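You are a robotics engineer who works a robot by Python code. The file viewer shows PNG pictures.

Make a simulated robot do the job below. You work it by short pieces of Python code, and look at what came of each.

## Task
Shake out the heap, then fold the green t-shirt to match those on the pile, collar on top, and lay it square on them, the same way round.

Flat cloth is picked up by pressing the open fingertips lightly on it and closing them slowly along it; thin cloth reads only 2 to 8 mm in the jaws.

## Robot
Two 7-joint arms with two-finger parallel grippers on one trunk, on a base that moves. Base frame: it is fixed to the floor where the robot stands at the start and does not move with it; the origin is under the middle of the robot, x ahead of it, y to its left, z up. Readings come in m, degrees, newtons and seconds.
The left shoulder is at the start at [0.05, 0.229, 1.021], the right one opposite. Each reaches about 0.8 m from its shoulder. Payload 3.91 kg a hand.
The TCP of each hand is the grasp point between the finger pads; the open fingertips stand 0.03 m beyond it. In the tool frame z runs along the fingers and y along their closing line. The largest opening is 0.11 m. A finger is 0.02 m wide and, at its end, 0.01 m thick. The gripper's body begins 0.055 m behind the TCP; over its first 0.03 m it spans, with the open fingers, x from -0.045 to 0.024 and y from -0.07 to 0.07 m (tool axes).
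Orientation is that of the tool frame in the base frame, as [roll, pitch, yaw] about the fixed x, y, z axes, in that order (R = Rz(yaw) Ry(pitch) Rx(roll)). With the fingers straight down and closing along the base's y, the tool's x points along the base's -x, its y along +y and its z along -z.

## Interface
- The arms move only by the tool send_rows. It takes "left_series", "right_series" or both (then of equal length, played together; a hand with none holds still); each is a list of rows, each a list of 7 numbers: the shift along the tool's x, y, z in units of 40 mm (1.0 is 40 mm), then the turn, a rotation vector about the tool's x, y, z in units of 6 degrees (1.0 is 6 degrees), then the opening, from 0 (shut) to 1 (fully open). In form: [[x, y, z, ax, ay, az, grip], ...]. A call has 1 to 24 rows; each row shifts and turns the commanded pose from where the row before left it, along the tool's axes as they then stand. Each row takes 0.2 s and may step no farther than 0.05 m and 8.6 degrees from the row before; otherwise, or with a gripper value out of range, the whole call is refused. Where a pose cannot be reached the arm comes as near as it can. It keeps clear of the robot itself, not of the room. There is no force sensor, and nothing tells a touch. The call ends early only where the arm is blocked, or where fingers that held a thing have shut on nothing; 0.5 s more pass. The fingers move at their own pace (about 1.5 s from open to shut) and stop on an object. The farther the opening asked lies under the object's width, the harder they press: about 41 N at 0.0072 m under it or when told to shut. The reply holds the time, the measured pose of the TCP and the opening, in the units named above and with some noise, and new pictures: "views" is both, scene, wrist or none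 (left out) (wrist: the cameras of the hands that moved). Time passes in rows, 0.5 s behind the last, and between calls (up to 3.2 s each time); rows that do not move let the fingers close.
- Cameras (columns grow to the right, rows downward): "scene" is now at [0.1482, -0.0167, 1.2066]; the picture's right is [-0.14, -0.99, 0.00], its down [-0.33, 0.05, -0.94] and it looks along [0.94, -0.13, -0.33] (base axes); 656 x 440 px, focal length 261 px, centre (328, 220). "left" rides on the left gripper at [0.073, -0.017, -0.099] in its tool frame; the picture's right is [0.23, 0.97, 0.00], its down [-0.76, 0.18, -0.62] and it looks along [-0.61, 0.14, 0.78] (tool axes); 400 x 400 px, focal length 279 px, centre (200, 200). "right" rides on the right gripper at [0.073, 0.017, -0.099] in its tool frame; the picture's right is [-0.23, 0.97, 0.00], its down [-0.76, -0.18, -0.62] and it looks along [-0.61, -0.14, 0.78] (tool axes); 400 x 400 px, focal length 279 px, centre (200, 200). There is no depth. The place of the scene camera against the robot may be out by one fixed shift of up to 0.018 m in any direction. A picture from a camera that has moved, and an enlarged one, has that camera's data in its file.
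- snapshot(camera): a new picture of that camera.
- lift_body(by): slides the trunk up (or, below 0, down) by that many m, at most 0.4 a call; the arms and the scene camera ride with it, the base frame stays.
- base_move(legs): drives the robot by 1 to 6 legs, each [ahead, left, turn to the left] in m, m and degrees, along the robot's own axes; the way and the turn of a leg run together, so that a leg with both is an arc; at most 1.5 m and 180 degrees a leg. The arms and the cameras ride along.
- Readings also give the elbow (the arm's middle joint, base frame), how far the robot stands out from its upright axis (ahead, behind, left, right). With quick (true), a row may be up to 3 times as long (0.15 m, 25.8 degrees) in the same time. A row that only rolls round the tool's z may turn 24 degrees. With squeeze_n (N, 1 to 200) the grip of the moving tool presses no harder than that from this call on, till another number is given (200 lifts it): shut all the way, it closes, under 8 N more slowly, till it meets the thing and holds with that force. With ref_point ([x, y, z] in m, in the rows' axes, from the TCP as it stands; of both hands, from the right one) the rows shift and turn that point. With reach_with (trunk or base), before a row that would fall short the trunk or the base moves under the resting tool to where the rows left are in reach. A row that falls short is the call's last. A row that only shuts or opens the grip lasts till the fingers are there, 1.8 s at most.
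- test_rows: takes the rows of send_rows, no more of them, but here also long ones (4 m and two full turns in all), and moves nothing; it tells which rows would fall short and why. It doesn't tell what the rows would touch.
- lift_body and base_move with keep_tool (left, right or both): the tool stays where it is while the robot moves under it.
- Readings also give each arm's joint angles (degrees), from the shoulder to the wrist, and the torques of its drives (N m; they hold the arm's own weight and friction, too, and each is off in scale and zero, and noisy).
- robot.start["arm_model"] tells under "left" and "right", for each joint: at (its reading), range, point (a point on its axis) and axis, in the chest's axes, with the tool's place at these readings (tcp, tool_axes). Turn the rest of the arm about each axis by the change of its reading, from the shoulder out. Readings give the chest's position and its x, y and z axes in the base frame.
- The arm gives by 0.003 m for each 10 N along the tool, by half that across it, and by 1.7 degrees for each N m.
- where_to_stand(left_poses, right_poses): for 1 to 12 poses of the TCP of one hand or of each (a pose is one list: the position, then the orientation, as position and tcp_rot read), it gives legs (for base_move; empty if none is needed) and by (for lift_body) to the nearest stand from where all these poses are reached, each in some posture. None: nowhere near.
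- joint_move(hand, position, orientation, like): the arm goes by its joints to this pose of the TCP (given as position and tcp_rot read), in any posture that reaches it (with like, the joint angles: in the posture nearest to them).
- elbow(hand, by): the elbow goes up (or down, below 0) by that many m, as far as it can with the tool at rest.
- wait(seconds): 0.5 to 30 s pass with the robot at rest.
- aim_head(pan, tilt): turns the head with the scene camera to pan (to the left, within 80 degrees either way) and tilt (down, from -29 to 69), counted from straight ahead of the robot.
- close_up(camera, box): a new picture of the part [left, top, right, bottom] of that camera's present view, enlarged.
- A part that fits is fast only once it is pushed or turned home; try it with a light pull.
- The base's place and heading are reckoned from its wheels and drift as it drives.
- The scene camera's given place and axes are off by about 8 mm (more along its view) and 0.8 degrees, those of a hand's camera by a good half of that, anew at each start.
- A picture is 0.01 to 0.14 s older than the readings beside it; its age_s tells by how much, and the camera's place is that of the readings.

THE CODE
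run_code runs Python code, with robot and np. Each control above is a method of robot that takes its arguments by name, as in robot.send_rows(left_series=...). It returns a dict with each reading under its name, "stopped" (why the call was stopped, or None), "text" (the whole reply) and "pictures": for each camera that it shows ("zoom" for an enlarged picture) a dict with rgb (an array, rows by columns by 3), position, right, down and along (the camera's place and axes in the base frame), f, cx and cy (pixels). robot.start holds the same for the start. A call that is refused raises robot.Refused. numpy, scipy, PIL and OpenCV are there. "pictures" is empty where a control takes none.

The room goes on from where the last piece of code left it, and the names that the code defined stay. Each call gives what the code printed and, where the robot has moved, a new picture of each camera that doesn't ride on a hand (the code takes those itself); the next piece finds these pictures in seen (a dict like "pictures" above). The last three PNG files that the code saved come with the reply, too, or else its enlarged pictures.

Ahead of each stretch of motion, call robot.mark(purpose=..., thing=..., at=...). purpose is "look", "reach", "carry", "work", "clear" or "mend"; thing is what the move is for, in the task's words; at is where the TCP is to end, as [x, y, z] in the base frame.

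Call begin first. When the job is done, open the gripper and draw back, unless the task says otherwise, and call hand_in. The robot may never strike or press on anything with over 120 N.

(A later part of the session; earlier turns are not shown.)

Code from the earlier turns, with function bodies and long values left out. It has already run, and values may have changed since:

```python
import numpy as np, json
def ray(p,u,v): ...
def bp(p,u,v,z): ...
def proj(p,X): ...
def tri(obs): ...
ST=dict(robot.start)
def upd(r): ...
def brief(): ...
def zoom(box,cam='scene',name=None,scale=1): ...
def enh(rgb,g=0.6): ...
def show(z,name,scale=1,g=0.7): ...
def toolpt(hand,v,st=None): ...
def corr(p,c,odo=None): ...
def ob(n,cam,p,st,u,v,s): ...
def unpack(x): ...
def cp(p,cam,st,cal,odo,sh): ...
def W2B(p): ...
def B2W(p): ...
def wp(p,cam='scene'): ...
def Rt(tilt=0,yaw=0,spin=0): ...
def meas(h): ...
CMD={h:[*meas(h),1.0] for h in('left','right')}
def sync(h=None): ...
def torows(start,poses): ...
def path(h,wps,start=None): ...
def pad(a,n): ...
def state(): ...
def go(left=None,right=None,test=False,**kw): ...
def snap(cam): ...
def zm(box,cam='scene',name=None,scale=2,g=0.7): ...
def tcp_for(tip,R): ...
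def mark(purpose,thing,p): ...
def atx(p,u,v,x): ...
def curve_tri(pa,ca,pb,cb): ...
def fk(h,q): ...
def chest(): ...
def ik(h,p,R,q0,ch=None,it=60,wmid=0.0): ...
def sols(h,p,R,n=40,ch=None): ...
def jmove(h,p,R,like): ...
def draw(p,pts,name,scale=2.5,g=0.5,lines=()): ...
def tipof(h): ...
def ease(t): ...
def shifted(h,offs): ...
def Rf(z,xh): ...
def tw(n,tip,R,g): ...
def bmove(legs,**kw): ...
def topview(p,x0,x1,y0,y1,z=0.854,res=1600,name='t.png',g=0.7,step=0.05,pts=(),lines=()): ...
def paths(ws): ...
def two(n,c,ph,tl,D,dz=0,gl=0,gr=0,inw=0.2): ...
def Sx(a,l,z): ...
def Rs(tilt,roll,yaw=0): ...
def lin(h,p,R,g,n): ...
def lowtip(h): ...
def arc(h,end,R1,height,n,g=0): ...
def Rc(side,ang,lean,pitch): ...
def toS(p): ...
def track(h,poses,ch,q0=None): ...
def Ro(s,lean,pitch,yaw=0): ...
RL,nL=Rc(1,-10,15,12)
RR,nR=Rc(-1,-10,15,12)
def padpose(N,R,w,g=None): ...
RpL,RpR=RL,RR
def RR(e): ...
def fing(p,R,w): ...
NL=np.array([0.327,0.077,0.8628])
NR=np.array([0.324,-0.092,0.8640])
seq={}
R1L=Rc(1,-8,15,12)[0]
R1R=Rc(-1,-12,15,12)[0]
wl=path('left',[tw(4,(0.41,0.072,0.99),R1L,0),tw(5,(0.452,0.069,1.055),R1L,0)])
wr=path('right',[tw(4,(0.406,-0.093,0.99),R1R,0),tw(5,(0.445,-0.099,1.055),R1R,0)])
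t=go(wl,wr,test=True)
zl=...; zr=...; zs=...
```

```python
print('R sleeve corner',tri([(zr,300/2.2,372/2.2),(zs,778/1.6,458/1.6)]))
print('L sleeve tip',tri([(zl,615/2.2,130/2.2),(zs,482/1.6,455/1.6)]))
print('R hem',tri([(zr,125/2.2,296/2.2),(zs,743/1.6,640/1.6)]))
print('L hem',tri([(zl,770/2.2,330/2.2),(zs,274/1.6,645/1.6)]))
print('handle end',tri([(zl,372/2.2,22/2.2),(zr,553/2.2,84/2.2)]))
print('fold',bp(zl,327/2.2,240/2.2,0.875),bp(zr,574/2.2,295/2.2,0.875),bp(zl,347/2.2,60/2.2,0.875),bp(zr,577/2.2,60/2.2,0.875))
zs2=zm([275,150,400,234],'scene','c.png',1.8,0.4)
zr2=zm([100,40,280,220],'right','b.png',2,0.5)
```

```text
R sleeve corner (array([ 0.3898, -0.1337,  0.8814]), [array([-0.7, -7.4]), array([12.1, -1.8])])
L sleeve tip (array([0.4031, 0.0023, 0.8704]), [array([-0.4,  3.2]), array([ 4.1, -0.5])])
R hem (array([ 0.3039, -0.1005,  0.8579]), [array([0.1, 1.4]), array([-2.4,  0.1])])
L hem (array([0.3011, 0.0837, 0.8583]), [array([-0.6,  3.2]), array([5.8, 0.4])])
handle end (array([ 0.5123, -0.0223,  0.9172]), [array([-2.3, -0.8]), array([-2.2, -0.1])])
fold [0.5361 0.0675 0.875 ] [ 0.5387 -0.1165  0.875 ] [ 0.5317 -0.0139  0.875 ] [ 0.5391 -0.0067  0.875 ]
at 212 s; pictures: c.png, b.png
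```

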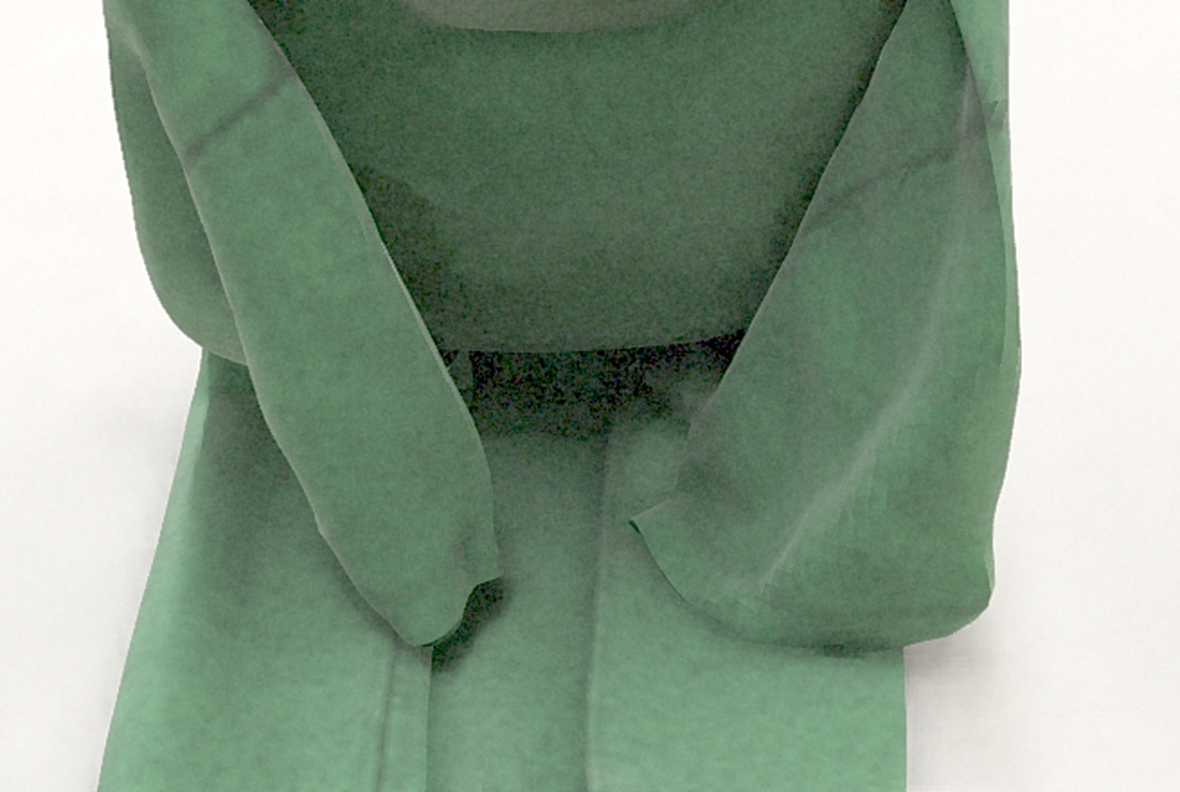

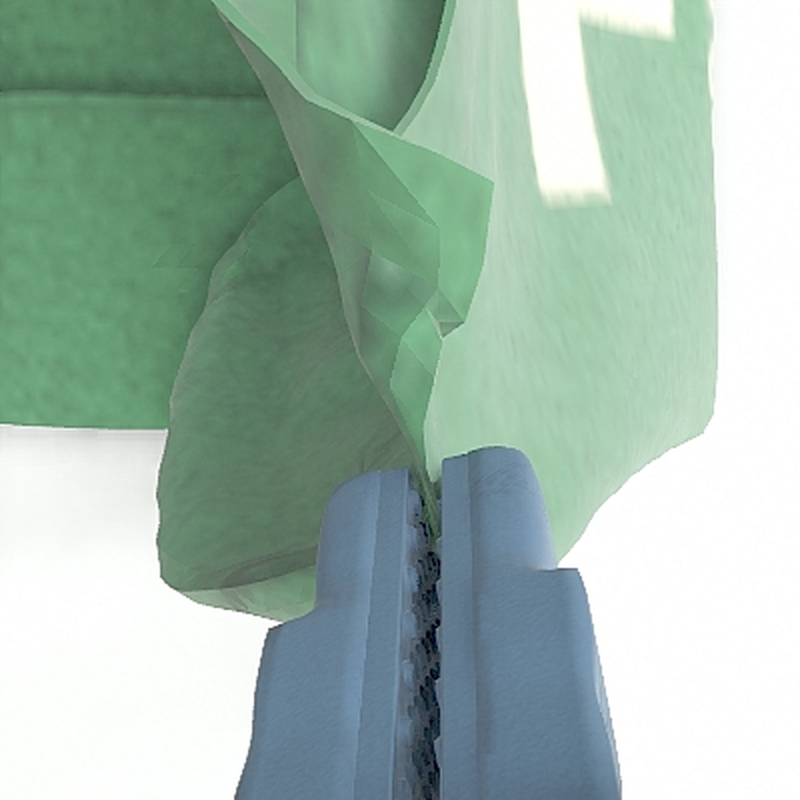

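```python
R2L=Rc(1,-13,15,27)[0];R2R=Rc(-1,-15,15,27)[0]
wl=path('left',[tw(3,(0.428,0.076,1.03),Rc(1,-10,15,18)[0],0),tw(4,(0.392,0.084,0.975),R2L,0)])
wr=path('right',[tw(3,(0.423,-0.091,1.03),Rc(-1,-13,15,18)[0],0),tw(4,(0.388,-0.082,0.976),R2R,0)])
mark('work','green t-shirt (re-lay the top half)',wl[-1][0])
t=go(wl,wr,test=True)
if 'every row' in t['text']:
    go(wl,wr);state()
    zs=zm([255,160,405,264],'scene','c.png',1.6,0.5)
    zl=snap('left');zr=snap('right');show(zl,'a.png',2.2,0.6);show(zr,'b.png',2.2,0.6)
```

```text
every row is in reach
left pos [0.3787 0.0937 1.0008] err [-1.6 -0.1 -0. ] rot err 0.4 open 0.0016 q [85.9, 37.1, -81.7, 91.9, -101.1, 66.2, -43.4] elbow [0.117  0.3902 1.1349]
right pos [ 0.3755 -0.0923  1.0025] err [-1.1 -0.1  0.7] rot err 0.1 open 0.0024 q [88.4, 33.6, -85.0, 90.4, -99.1, 64.5, -43.8] elbow [ 0.1203 -0.3946  1.1452]
t 213.6 stopped None chest [-0.1954 -0.0076  1.1502] head -0.3277088961502468 out [0.61, 0.3, 0.47, 0.45]
at 214 s; pictures: scene, c.png, a.png, b.png
```

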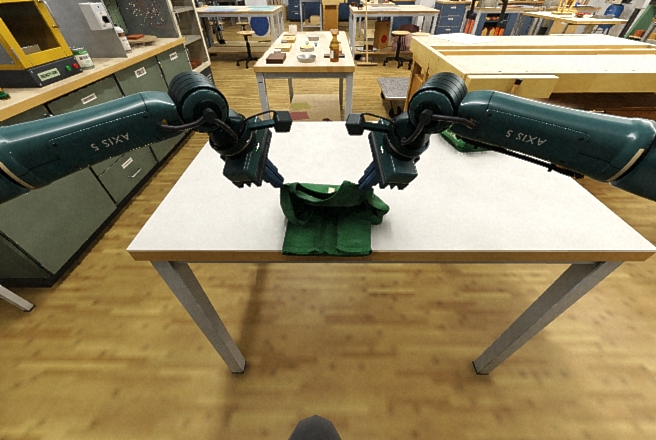

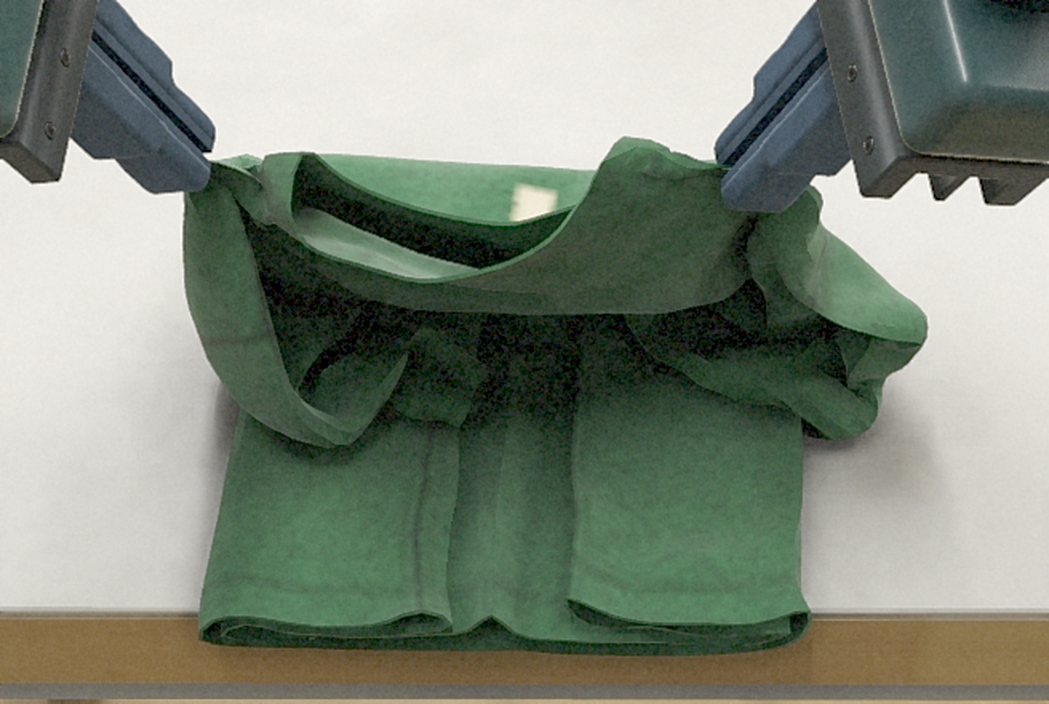

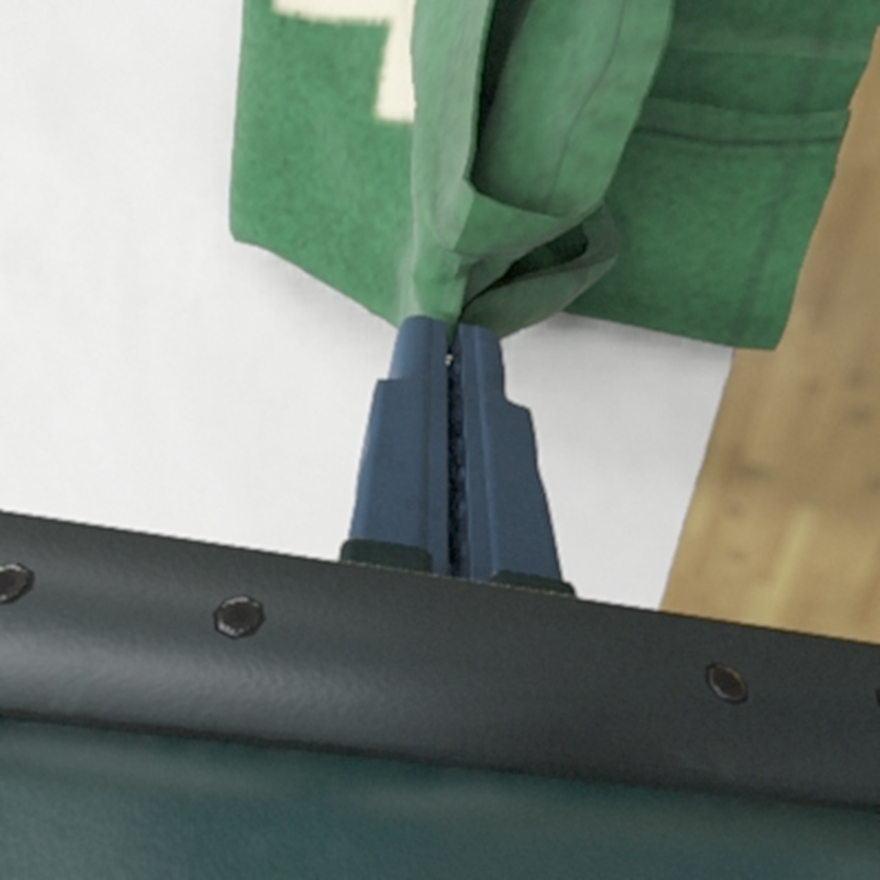

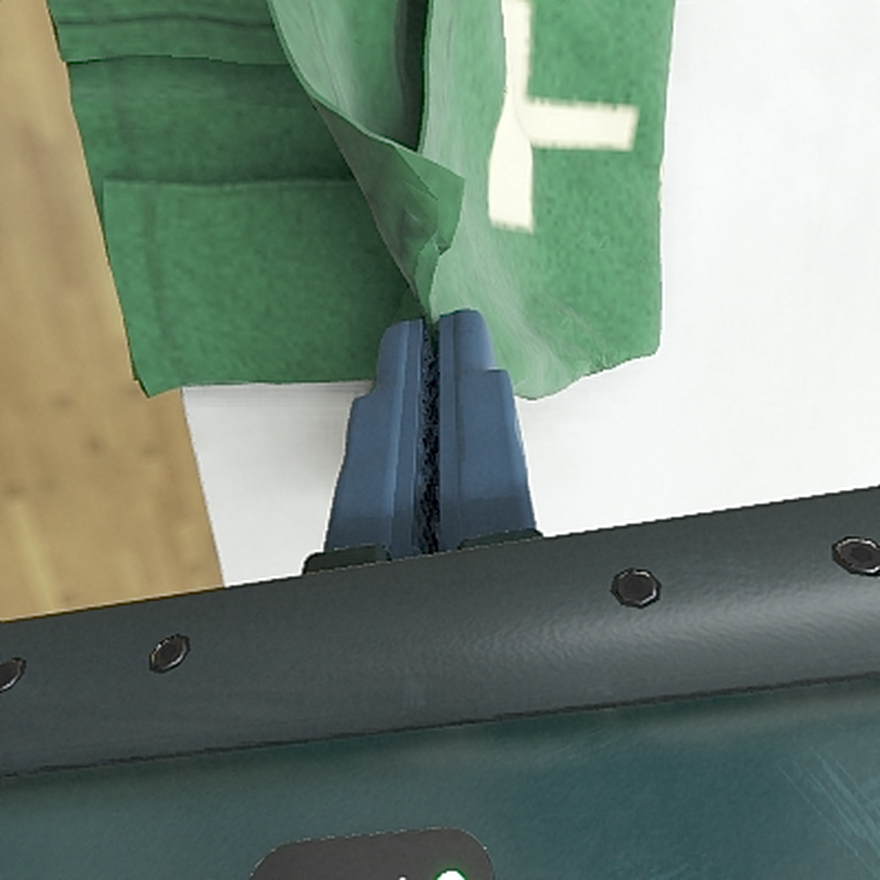

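```python
R3L=Rc(1,-15,18,48)[0];R3R=Rc(-1,-17,18,48)[0]
wl=path('left',[tw(4,(0.445,0.082,1.05),Rc(1,-14,16,38)[0],0),tw(5,(0.508,0.071,1.10),R3L,0)])
wr=path('right',[tw(4,(0.44,-0.080,1.05),Rc(-1,-16,16,38)[0],0),tw(5,(0.502,-0.088,1.10),R3R,0)])
mark('mend','green t-shirt (free the sleeve)',wl[-1][0])
t=go(wl,wr,test=True)
if 'every row' in t['text']:
    go(wl,wr);state()
    zs=zm([235,100,430,264],'scene','c.png',1.8,0.45)
    zl=snap('left');zr=snap('right');show(zl,'a.png',2.2,0.6);show(zr,'b.png',2.2,0.6)
```

```text
every row is in reach
left pos [0.487  0.0826 1.1198] err [-1.1 -0.2  0.7] rot err 0.2 open 0.0016 q [91.8, 28.1, -75.7, 72.5, -106.5, 56.0, -49.5] elbow [0.1406 0.3474 1.164 ]
right pos [ 0.4819 -0.1     1.1197] err [-0.6  0.4  0.6] rot err 0.2 open 0.0024 q [93.1, 27.8, -77.9, 72.1, -102.2, 54.2, -52.9] elbow [ 0.1344 -0.3669  1.17  ]
t 216.4 stopped None chest [-0.1954 -0.0076  1.1502] head -0.3277088961502468 out [0.71, 0.3, 0.43, 0.42]
at 217 s; pictures: scene, c.png, a.png, b.png
```

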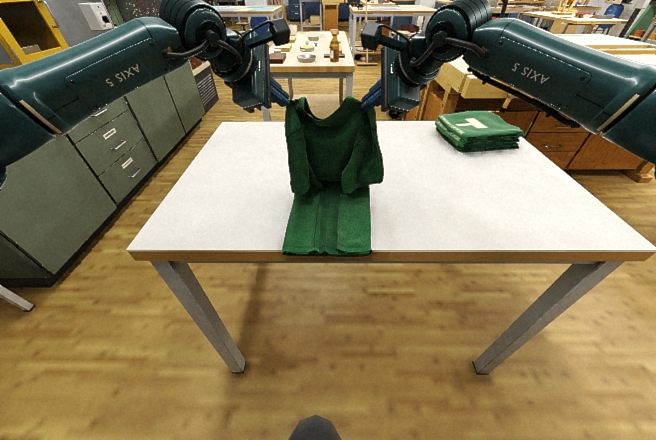

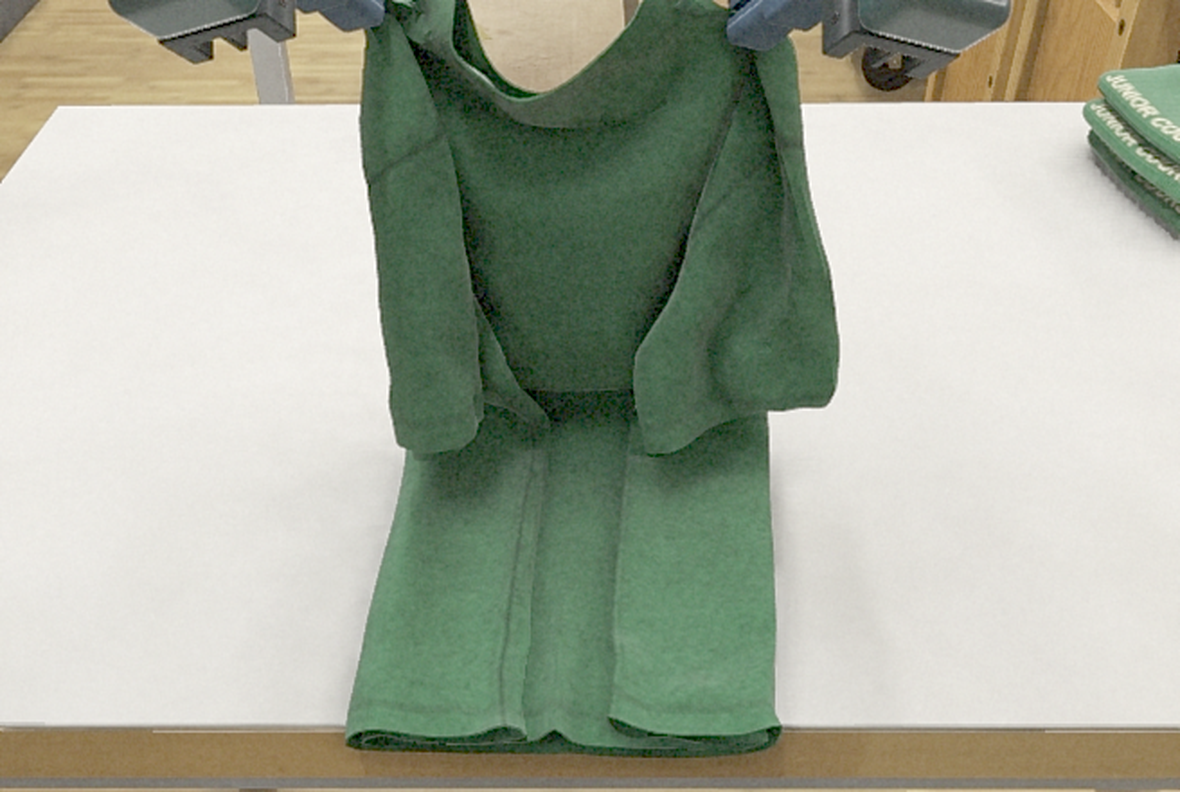

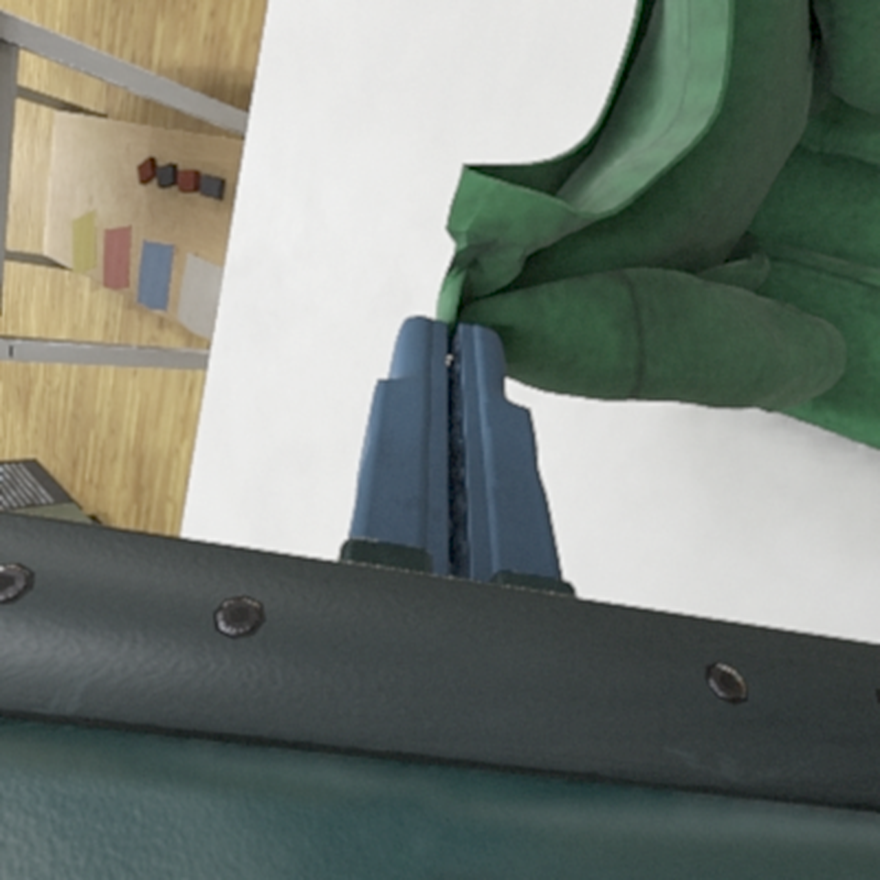

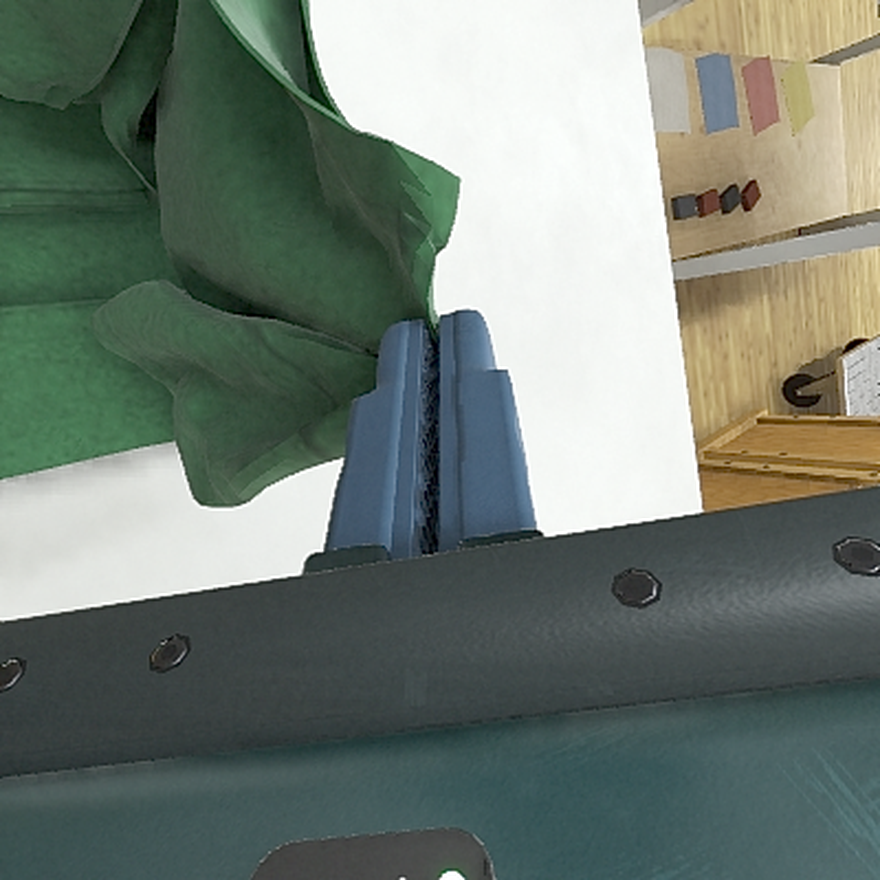

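```python
zs2=zm([290,90,400,205],'scene','c.png',2.0,0.35)
zr2=zm([20,80,200,260],'right','b.png',2.2,0.4)
print('R cuff top',tri([(zr,92/2.2,322/2.2),(zs,660/1.8,455/1.8)]))
print('R cuff low',tri([(zr,205/2.2,503/2.2),(zs,832/1.8,402/1.8)]))
print('L cuff top',tri([(zl,843/2.2,355/2.2),(zs,425/1.8,453/1.8)]))
print('L cuff low',tri([(zl,768/2.2,258/2.2),(zs,545/1.8,422/1.8)]))
```

```text
R cuff top (array([ 0.4662, -0.053 ,  0.8895]), [array([0.5, 3.8]), array([-4. , -0.8])])
R cuff low (array([ 0.4847, -0.1456,  0.9085]), [array([0.1, 0.4]), array([-0.5,  0. ])])
L cuff top (array([0.4483, 0.0522, 0.9057]), [array([-2.2, 10.8]), array([11.1, -1.8])])
L cuff low (array([0.4979, 0.0052, 0.8865]), [array([ 0.3, -1.8]), array([-1.8,  0.4])])
at 217 s; pictures: c.png, b.png
```

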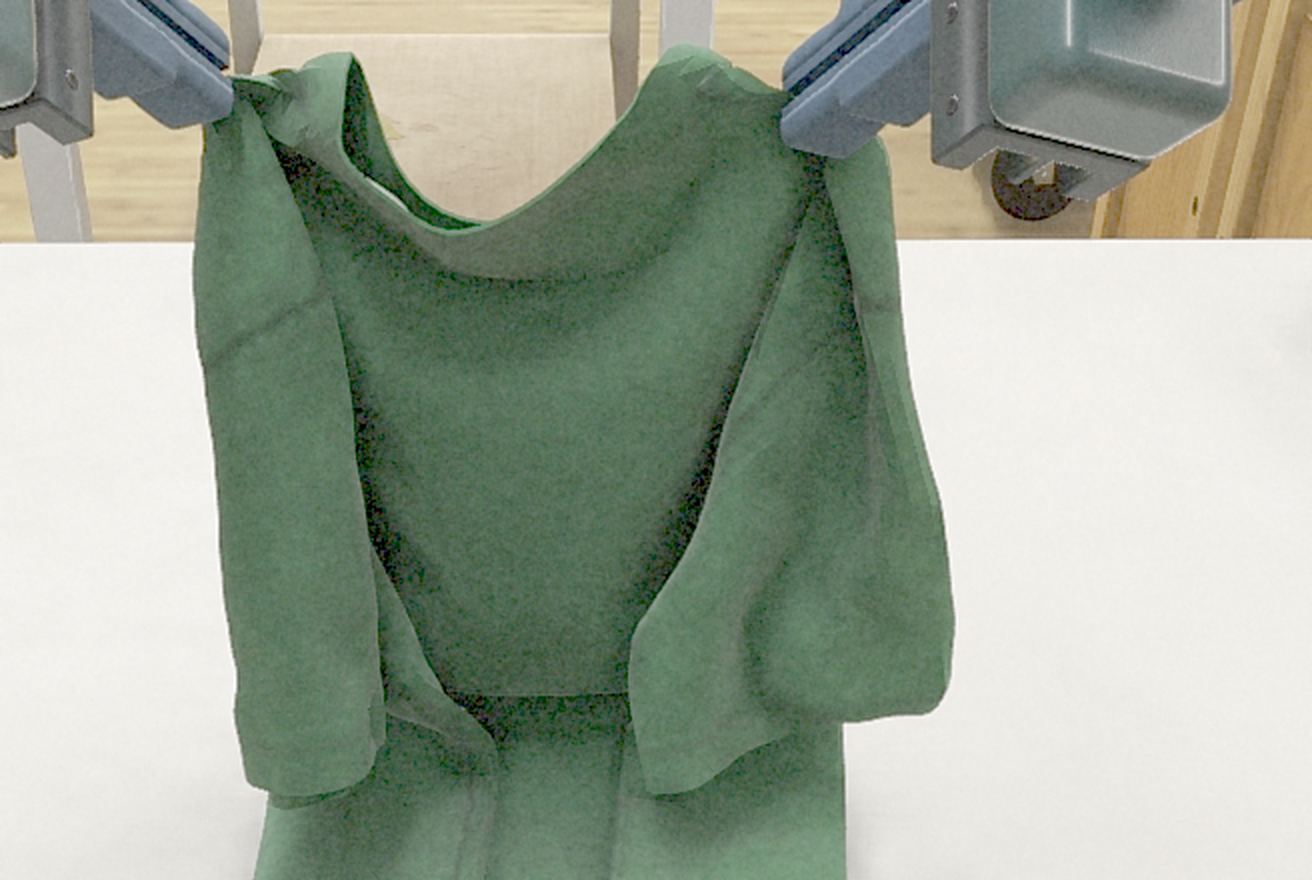

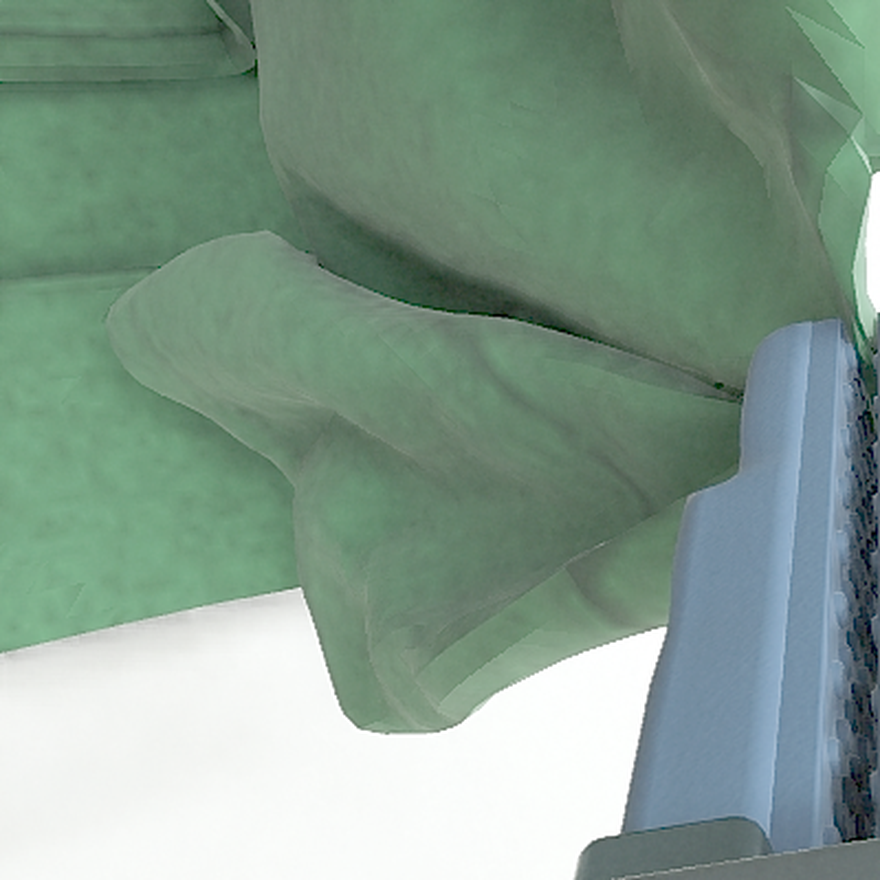

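```python
R4L=Rc(1,25,45,20)[0];R4R=Rc(-1,38,48,15)[0]
wl=path('left',[tw(8,(0.486,0.066,1.090),R4L,0)])
wr=path('right',[tw(8,(0.478,-0.060,1.090),R4R,0)])
mark('mend','green t-shirt (turn the sleeves inward)',wr[-1][0])
t=go(wl,wr,test=True)
if 'every row' in t['text']:
    go(wl,wr);state()
    zs=zm([270,85,410,215],'scene','c.png',1.8,0.4)
    zl=snap('left');zr=snap('right');show(zl,'a.png',2.2,0.5);show(zr,'b.png',2.2,0.5)
```

```text
every row is in reach
left pos [0.4675 0.0799 1.1098] err [-0.8  0.1 -0.1] rot err 0.1 open 0.0016 q [88.1, 29.4, -70.4, 75.0, -102.9, 59.7, -11.0] elbow [0.1375 0.3541 1.1481]
right pos [ 0.4576 -0.0717  1.1096] err [-1.1  0.5  0.2] rot err 0.2 open 0.0024 q [89.8, 26.7, -74.3, 78.7, -109.9, 58.1, 8.1] elbow [ 0.1369 -0.362   1.155 ]
t 219.5 stopped None chest [-0.1954 -0.0076  1.1502] head -0.3277088961502468 out [0.69, 0.3, 0.44, 0.42]
at 220 s; pictures: scene, c.png, a.png, b.png
```

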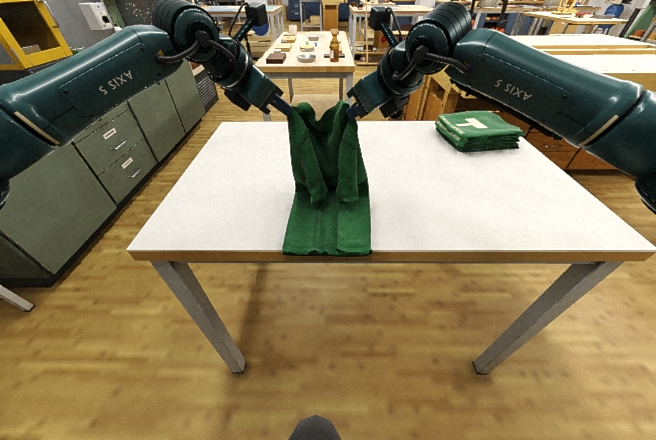

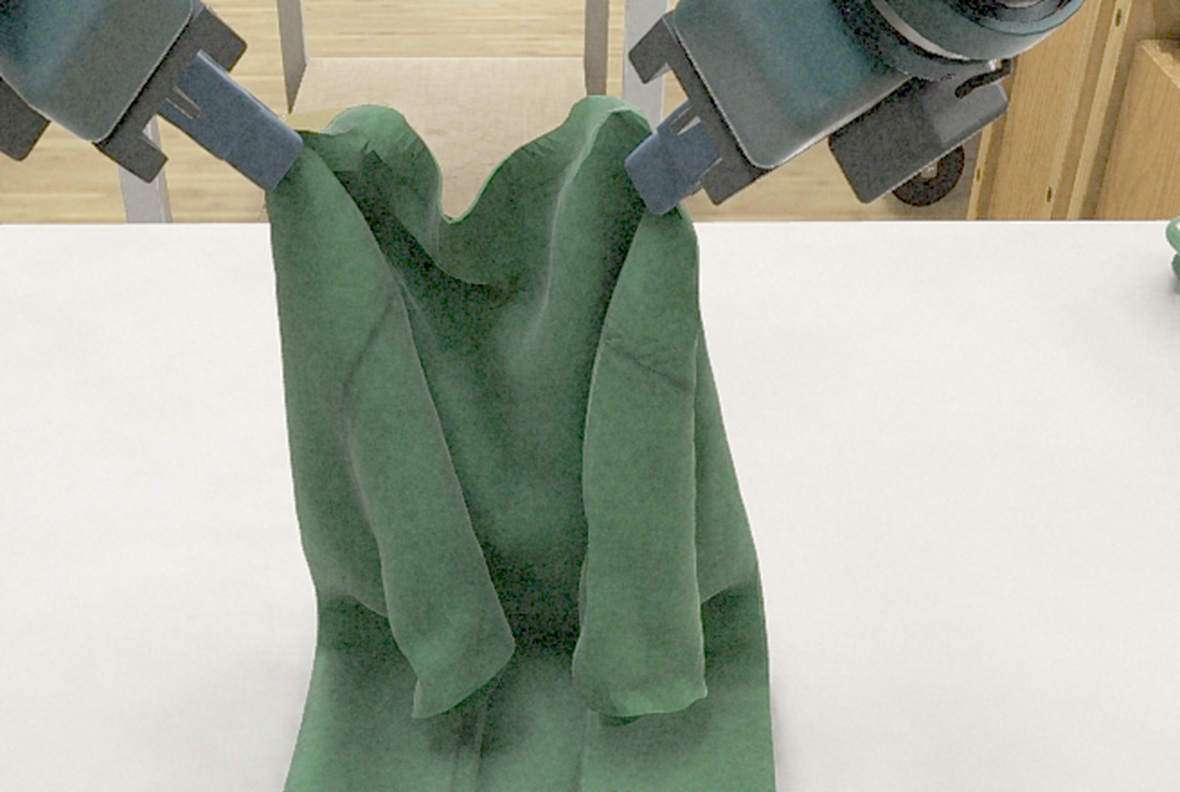

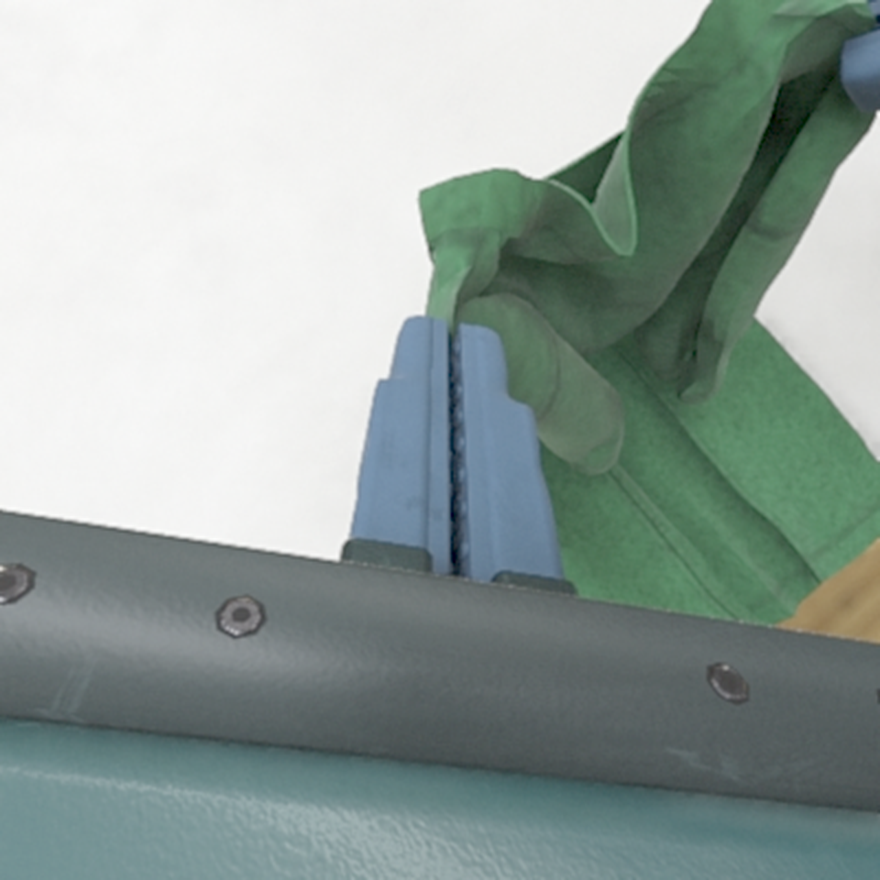

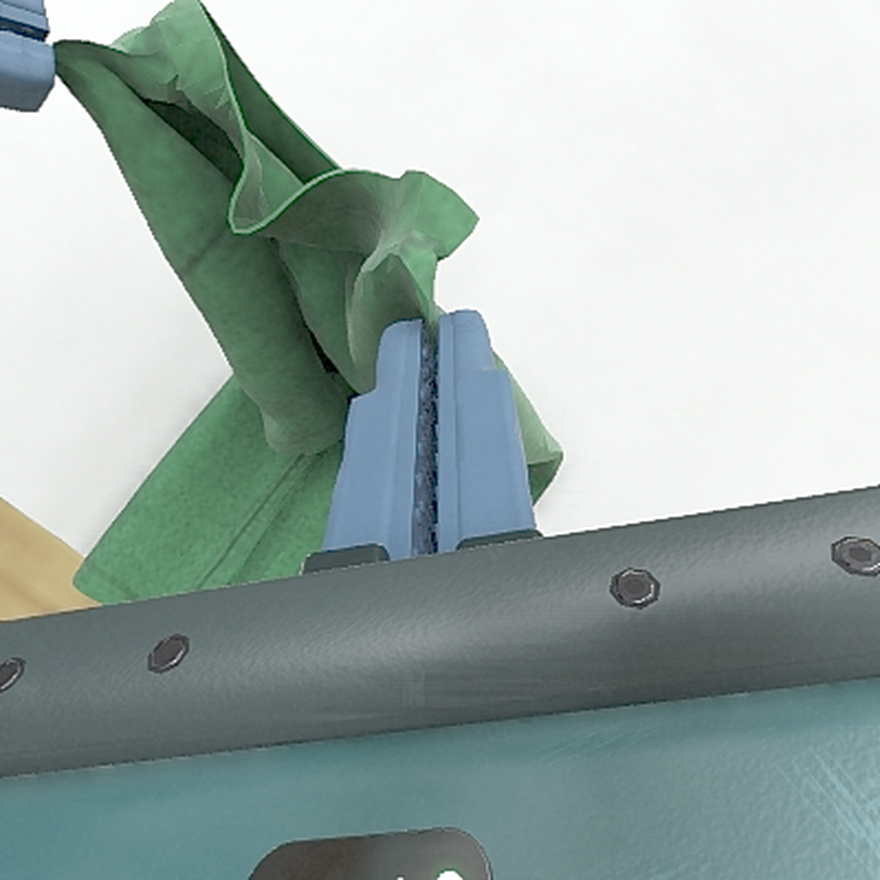

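```python
wl=path('left',[tw(3,(0.480,0.067,1.066),R4L,0),tw(3,(0.443,0.070,1.052),Rc(1,24,42,20)[0],0),tw(3,(0.403,0.074,1.014),Rc(1,20,36,22)[0],0),tw(4,(0.368,0.078,0.962),Rc(1,14,30,25)[0],0)])
wr=path('right',[tw(3,(0.474,-0.063,1.066),R4R,0),tw(3,(0.438,-0.072,1.052),Rc(-1,32,44,17)[0],0),tw(3,(0.400,-0.080,1.015),Rc(-1,25,38,20)[0],0),tw(4,(0.366,-0.086,0.964),Rc(-1,16,30,25)[0],0)])
mark('work','green t-shirt (cross fold)',wl[-1][0])
t=go(wl,wr,test=True)
if 'every row' in t['text']:
    go(wl,wr);state()
    zs=zm([255,160,405,264],'scene','c.png',1.6,0.45)
    zl=snap('left');zr=snap('right');show(zl,'a.png',2.2,0.6);show(zr,'b.png',2.2,0.6)
```

```text
every row is in reach
left pos [0.3508 0.0882 0.9857] err [-1.6  0.   0.2] rot err 0.3 open 0.0016 q [80.1, 41.6, -80.3, 105.3, -116.8, 62.4, -1.5] elbow [0.1004 0.4101 1.112 ]
right pos [ 0.3488 -0.0957  0.9873] err [-1.3 -0.1 -0.2] rot err 0.2 open 0.0024 q [83.3, 39.0, -84.2, 104.8, -117.7, 61.8, 3.2] elbow [ 0.1027 -0.4189  1.123 ]
t 223.5 stopped None chest [-0.1953 -0.0077  1.1507] head -0.3277088961502468 out [0.57, 0.3, 0.49, 0.47]
at 224 s; pictures: scene, c.png, a.png, b.png
```

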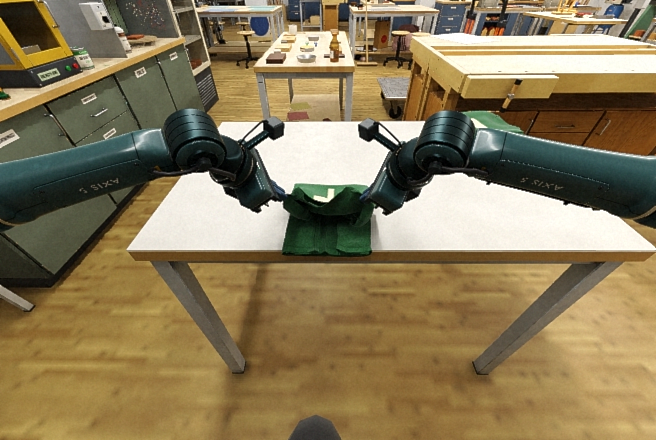

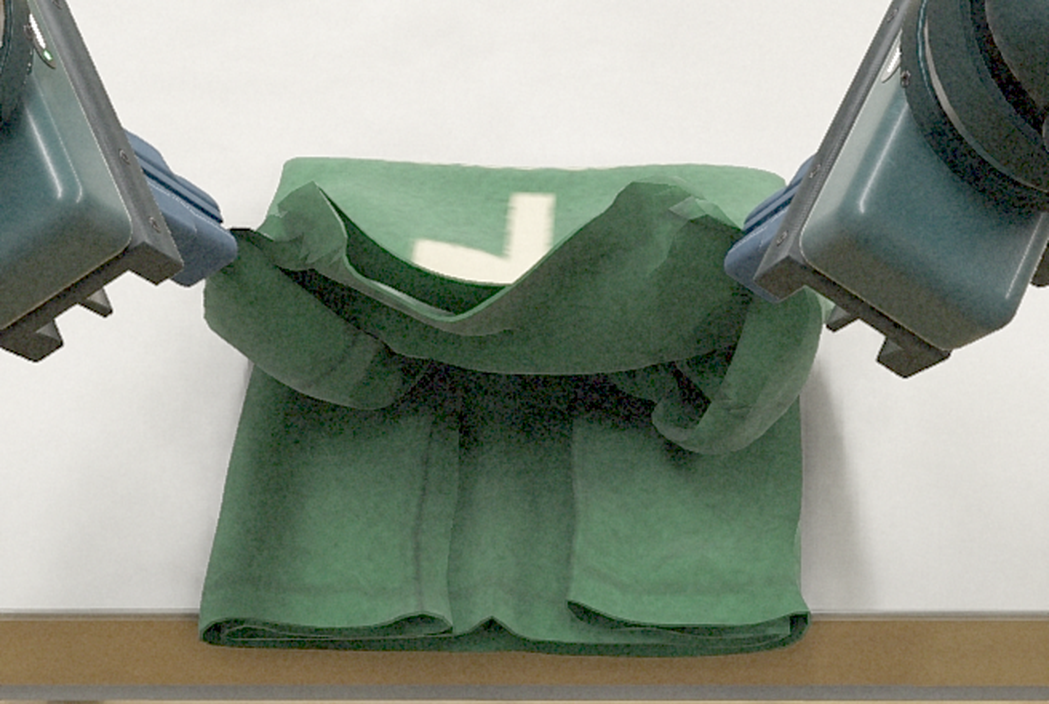

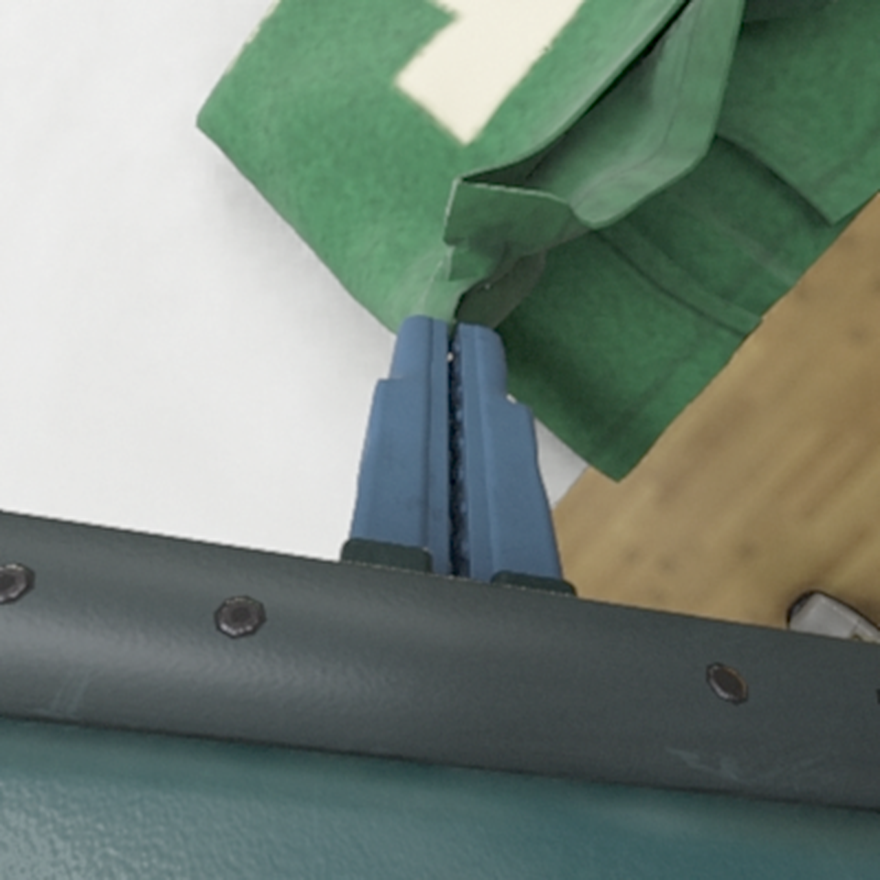

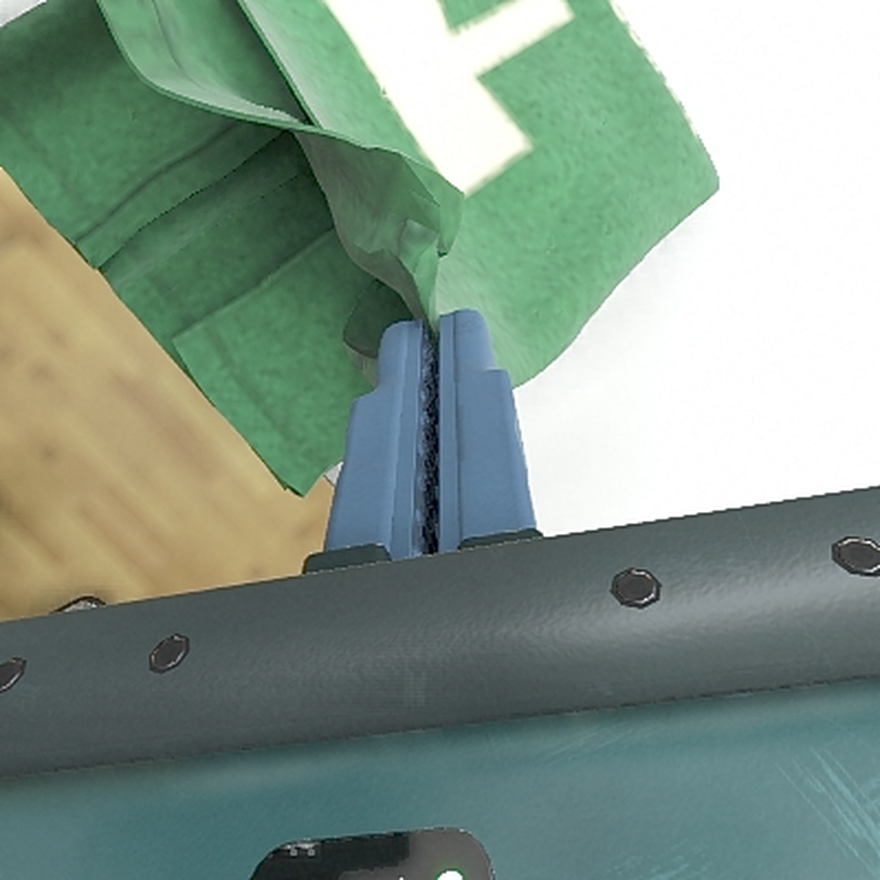

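```python
print('handle end R',tri([(zr,572/2.2,18/2.2),(zs,554/1.6,195/1.6)]))
print('head far L',tri([(zl,395/2.2,82/2.2),(zs,414/1.6,241/1.6)]))
print('fold L',tri([(zl,197/2.2,122/2.2),(zs,287/1.6,160/1.6)]))
print('fold R',tri([(zr,718/2.2,185/2.2),(zs,785/1.6,178/1.6)]))
print('hem L',tri([(zl,618/2.2,480/2.2),(zs,201/1.6,636/1.6)]))
print('hem R',tri([(zr,300/2.2,495/2.2),(zs,808/1.6,622/1.6)]))
print('collar tip L',tri([(zl,457/2.2,178/2.2),(zs,316/1.6,183/1.6)]))
print('collar tip R',tri([(zr,463/2.2,195/2.2),(zs,632/1.6,182/1.6)]))
for o in [(-15,20,55),(-20,22,58),(-10,25,55),(-25,20,60),(0,30,50)]:
    wl=path('left',[tw(5,(0.342,0.08,0.915),Rc(1,o[0]/2,25,45)[0],0),tw(5,(0.324,0.08,0.872),Rc(1,*o)[0],0)])
    print(o,track('left',wl,chest())[-1],Rc(1,*o)[0][:,2].round(2),Rc(1,*o)[0][:,0].round(2))
```

```text
handle end R (array([ 0.5191, -0.0253,  0.8685]), [array([0. , 1.6]), array([-1.5, -1. ])])
head far L (array([0.452 , 0.0236, 0.8975]), [array([-0.3,  3.6]), array([ 3.5, -2.1])])
fold L (array([0.5198, 0.0765, 0.8856]), [array([-0.4,  3.3]), array([ 4. , -1.5])])
fold R (array([ 0.5407, -0.1201,  0.8603]), [array([0.8, 1.6]), array([-2.6, -0.1])])
hem L (array([0.3044, 0.086 , 0.852 ]), [array([-1.6,  2.8]), array([ 5.7, -0.4])])
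hem R (array([ 0.3085, -0.1029,  0.8532]), [array([0.6, 0.9]), array([-2. ,  0.1])])
collar tip L (array([0.3855, 0.0478, 0.9699]), [array([-1.1,  4.5]), array([ 4. , -1.7])])
collar tip R (array([ 0.3975, -0.0542,  0.9583]), [array([ -4.7, -11.6]), array([12.4,  3.5])])
(-15, 20, 55) (array([  44.,   47.,  -69.,  118., -163.,   48.,  -13.]), np.float64(0.0128), array([0.02, 0.43, 1.  ]), 1) [ 0.74 -0.4  -0.54] [-0.24 -0.91  0.34]
(-20, 22, 58) (array([  39.,   48.,  -64.,  117., -163.,   40.,  -19.]), np.float64(0.0025), array([0.  , 0.44, 0.99]), 1) [ 0.73 -0.48 -0.49] [-0.32 -0.87  0.37]
(-10, 25, 55) (array([  32.,   42.,  -55.,  119., -163.,   52.,  -16.]), np.float64(0.0243), array([-0.  ,  0.42,  0.95]), 1) [ 0.76 -0.38 -0.52] [-0.16 -0.89  0.42]
(-25, 20, 60) (array([  42.,   51.,  -68.,  116., -163.,   35.,  -20.]), np.float64(0.0004), array([0.01, 0.45, 1.  ]), 1) [ 0.71 -0.52 -0.47] [-0.4  -0.85  0.34]
(0, 30, 50) (array([  48.,   45.,  -73.,  119., -163.,   56.,    8.]), np.float64(0.0341), array([0.03, 0.43, 1.  ]), 1) [ 0.77 -0.32 -0.56] [ 0.   -0.87  0.5 ]
at 224 s; pictures: none, as the robot has not moved
```

```python
c0,C0=chest()
for cz in (1.07,1.0,0.95):
  for o in [(-15,20,55),(-20,18,60),(-25,15,65),(-30,5,60),(-35,0,65)]:
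    ch=(np.array([c0[0],c0[1],cz]),C0)
    q=np.array(ST['left_joint angles'],float)
    for zz in np.linspace(c0[2],cz,6): q,_,_=ik('left',CMD['left'][0],CMD['left'][1],q,(np.array([c0[0],c0[1],zz]),C0))
    wl=path('left',[tw(5,(0.342,0.08,0.915),Rc(1,o[0]/2,25,45)[0],0),tw(5,(0.324,0.08,0.872),Rc(1,*o)[0],0),tw(5,(0.28,0.08,0.865),Rc(1,*o)[0],0)])
    oo=track('left',wl,ch,q)
    print(cz,o,oo[9],oo[-1][0],oo[-1][1])
```

```text
1.07 (-15, 20, 55) (array([  71.,   52.,  -85.,  125., -154.,   52.,   -3.]), np.float64(0.0), array([0.06, 0.45, 1.  ]), 10) [  68.   54.  -85.  133. -160.   57.    1.] 0.0003
1.07 (-20, 18, 60) (array([  67.,   53.,  -84.,  125., -160.,   48.,   -5.]), np.float64(0.0), array([0.05, 0.46, 0.99]), 4) [  49.   54.  -69.  133. -163.   54.  -12.] 0.0058
1.07 (-25, 15, 65) (array([  52.,   53.,  -69.,  125., -163.,   44.,  -17.]), np.float64(0.0035), array([0.02, 0.46, 0.95]), 1) [  25.   47.  -44.  133. -163.   52.  -35.] 0.0019
1.07 (-30, 5, 60) (array([  70.,   54.,  -85.,  124., -155.,   44.,  -24.]), np.float64(0.0), array([0.04, 0.46, 1.  ]), 9) [  66.   57.  -85.  133. -162.   49.  -20.] 0.0003
1.07 (-35, 0, 65) (array([  65.,   56.,  -84.,  124., -163.,   38.,  -28.]), np.float64(0.0), array([0.03, 0.46, 0.99]), 1) [  42.   56.  -62.  132. -163.   45.  -39.] 0.001
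1.0 (-15, 20, 55) (array([  80.,   52.,  -81.,  127., -140.,   57.,   -8.]), np.float64(0.0), array([0.06, 0.45, 0.97]), 17) [  78.   55.  -81.  136. -145.   62.   -2.] 0.0002
1.0 (-20, 18, 60) (array([  77.,   54.,  -80.,  128., -146.,   53.,  -10.]), np.float64(0.0), array([0.05, 0.46, 0.96]), 16) [  74.   57.  -80.  137. -151.   57.   -5.] 0.0002
1.0 (-25, 15, 65) (array([  73.,   56.,  -79.,  128., -152.,   48.,  -13.]), np.float64(0.0), array([0.04, 0.46, 0.95]), 12) [  70.   59.  -79.  137. -158.   52.   -9.] 0.0002
1.0 (-30, 5, 60) (array([  78.,   55.,  -81.,  127., -141.,   50.,  -30.]), np.float64(0.0), array([0.05, 0.46, 0.96]), 17) [  76.   58.  -81.  136. -146.   54.  -24.] 0.0002
1.0 (-35, 0, 65) (array([  74.,   57.,  -80.,  127., -147.,   44.,  -34.]), np.float64(0.0), array([0.04, 0.47, 0.95]), 17) [  71.   60.  -79.  136. -153.   48.  -29.] 0.0002
0.95 (-15, 20, 55) (array([  86.,   51.,  -77.,  126., -131.,   61.,  -11.]), np.float64(0.0), array([0.07, 0.45, 0.94]), 18) [  85.   54.  -77.  136. -134.   65.   -5.] 0.0001
0.95 (-20, 18, 60) (array([  83.,   54.,  -77.,  128., -136.,   57.,  -14.]), np.float64(0.0), array([0.06, 0.46, 0.93]), 16) [  82.   57.  -76.  137. -139.   61.   -8.] 0.0001
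0.95 (-25, 15, 65) (array([  80.,   56.,  -76.,  129., -141.,   51.,  -17.]), np.float64(0.0), array([0.05, 0.46, 0.92]), 15) [  78.   59.  -75.  138. -145.   56.  -12.] 0.0001
0.95 (-30, 5, 60) (array([  84.,   54.,  -77.,  126., -130.,   54.,  -34.]), np.float64(0.0), array([0.05, 0.46, 0.93]), 18) [  83.   58.  -76.  136. -134.   58.  -28.] 0.0001
0.95 (-35, 0, 65) (array([  80.,   57.,  -76.,  128., -136.,   48.,  -39.]), np.float64(0.0), array([0.04, 0.47, 0.92]), 16) [  78.   60.  -75.  137. -141.   52.  -33.] 0.0001
at 224 s; pictures: none, as the robot has not moved
```

```python
mark('work','green t-shirt (cross fold)',CMD['left'][0])
r=upd(robot.lift_body(by=-0.13,keep_tool='both'));sync();state()
R5L=Rc(1,-18,18,58)[0];R5R=Rc(-1,-20,18,58)[0]
wl=path('left',[tw(5,(0.350,0.080,0.935),Rc(1,-10,20,48)[0],0),tw(3,(0.334,0.080,0.900),R5L,0),tw(4,(0.324,0.079,0.873),R5L,0)])
wr=path('right',[tw(5,(0.350,-0.090,0.937),Rc(-1,-12,20,48)[0],0),tw(3,(0.335,-0.090,0.903),R5R,0),tw(4,(0.326,-0.089,0.876),R5R,0)])
mark('work','green t-shirt (cross fold)',wl[-1][0])
t=go(wl,wr,test=True)
if 'every row' in t['text']:
    go(wl,wr);state()
    zs=snap('scene');c_=proj(zs,np.array([0.39,-0.01,0.86]))
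    zs=zm([int(c_[0]-75),int(c_[1]-52),int(c_[0]+75),int(c_[1]+52)],'scene','c.png',1.6,0.5)
    zl=snap('left');zr=snap('right');show(zl,'a.png',2.2,0.6);show(zr,'b.png',2.2,0.6)
```

```text
left pos [0.351  0.0884 0.9864] err [0. 0. 0.] rot err 0.0 open 0.0016 q [93.7, 39.5, -74.1, 101.6, -102.8, 74.1, -5.3] elbow [0.1093 0.4012 1.0438]
right pos [ 0.3495 -0.0954  0.9883] err [0. 0. 0.] rot err 0.0 open 0.0024 q [97.2, 36.9, -78.2, 100.6, -102.2, 72.6, -1.7] elbow [ 0.1086 -0.4105  1.059 ]
t 226.1 stopped None chest [-0.195  -0.0076  1.0218] head -0.3277088961502468 out [0.57, 0.3, 0.48, 0.46]
every row is in reach
left pos [0.3011 0.0913 0.8879] err [-0.3 -0.2 -0.2] rot err 0.4 open 0.0016 q [75.7, 52.6, -81.9, 127.1, -147.6, 54.4, -8.1] elbow [0.0576 0.4538 0.974 ]
right pos [ 0.3041 -0.1032  0.8903] err [ 0.4 -0.8 -0.8] rot err 0.3 open 0.0024 q [79.2, 51.2, -85.1, 125.1, -145.7, 50.9, -9.4] elbow [ 0.0571 -0.4682  0.9839]
t 229.0 stopped None chest [-0.1951 -0.0076  1.0218] head -0.3277088961502468 out [0.53, 0.3, 0.53, 0.52]
at 230 s; pictures: scene, c.png, a.png, b.png
```

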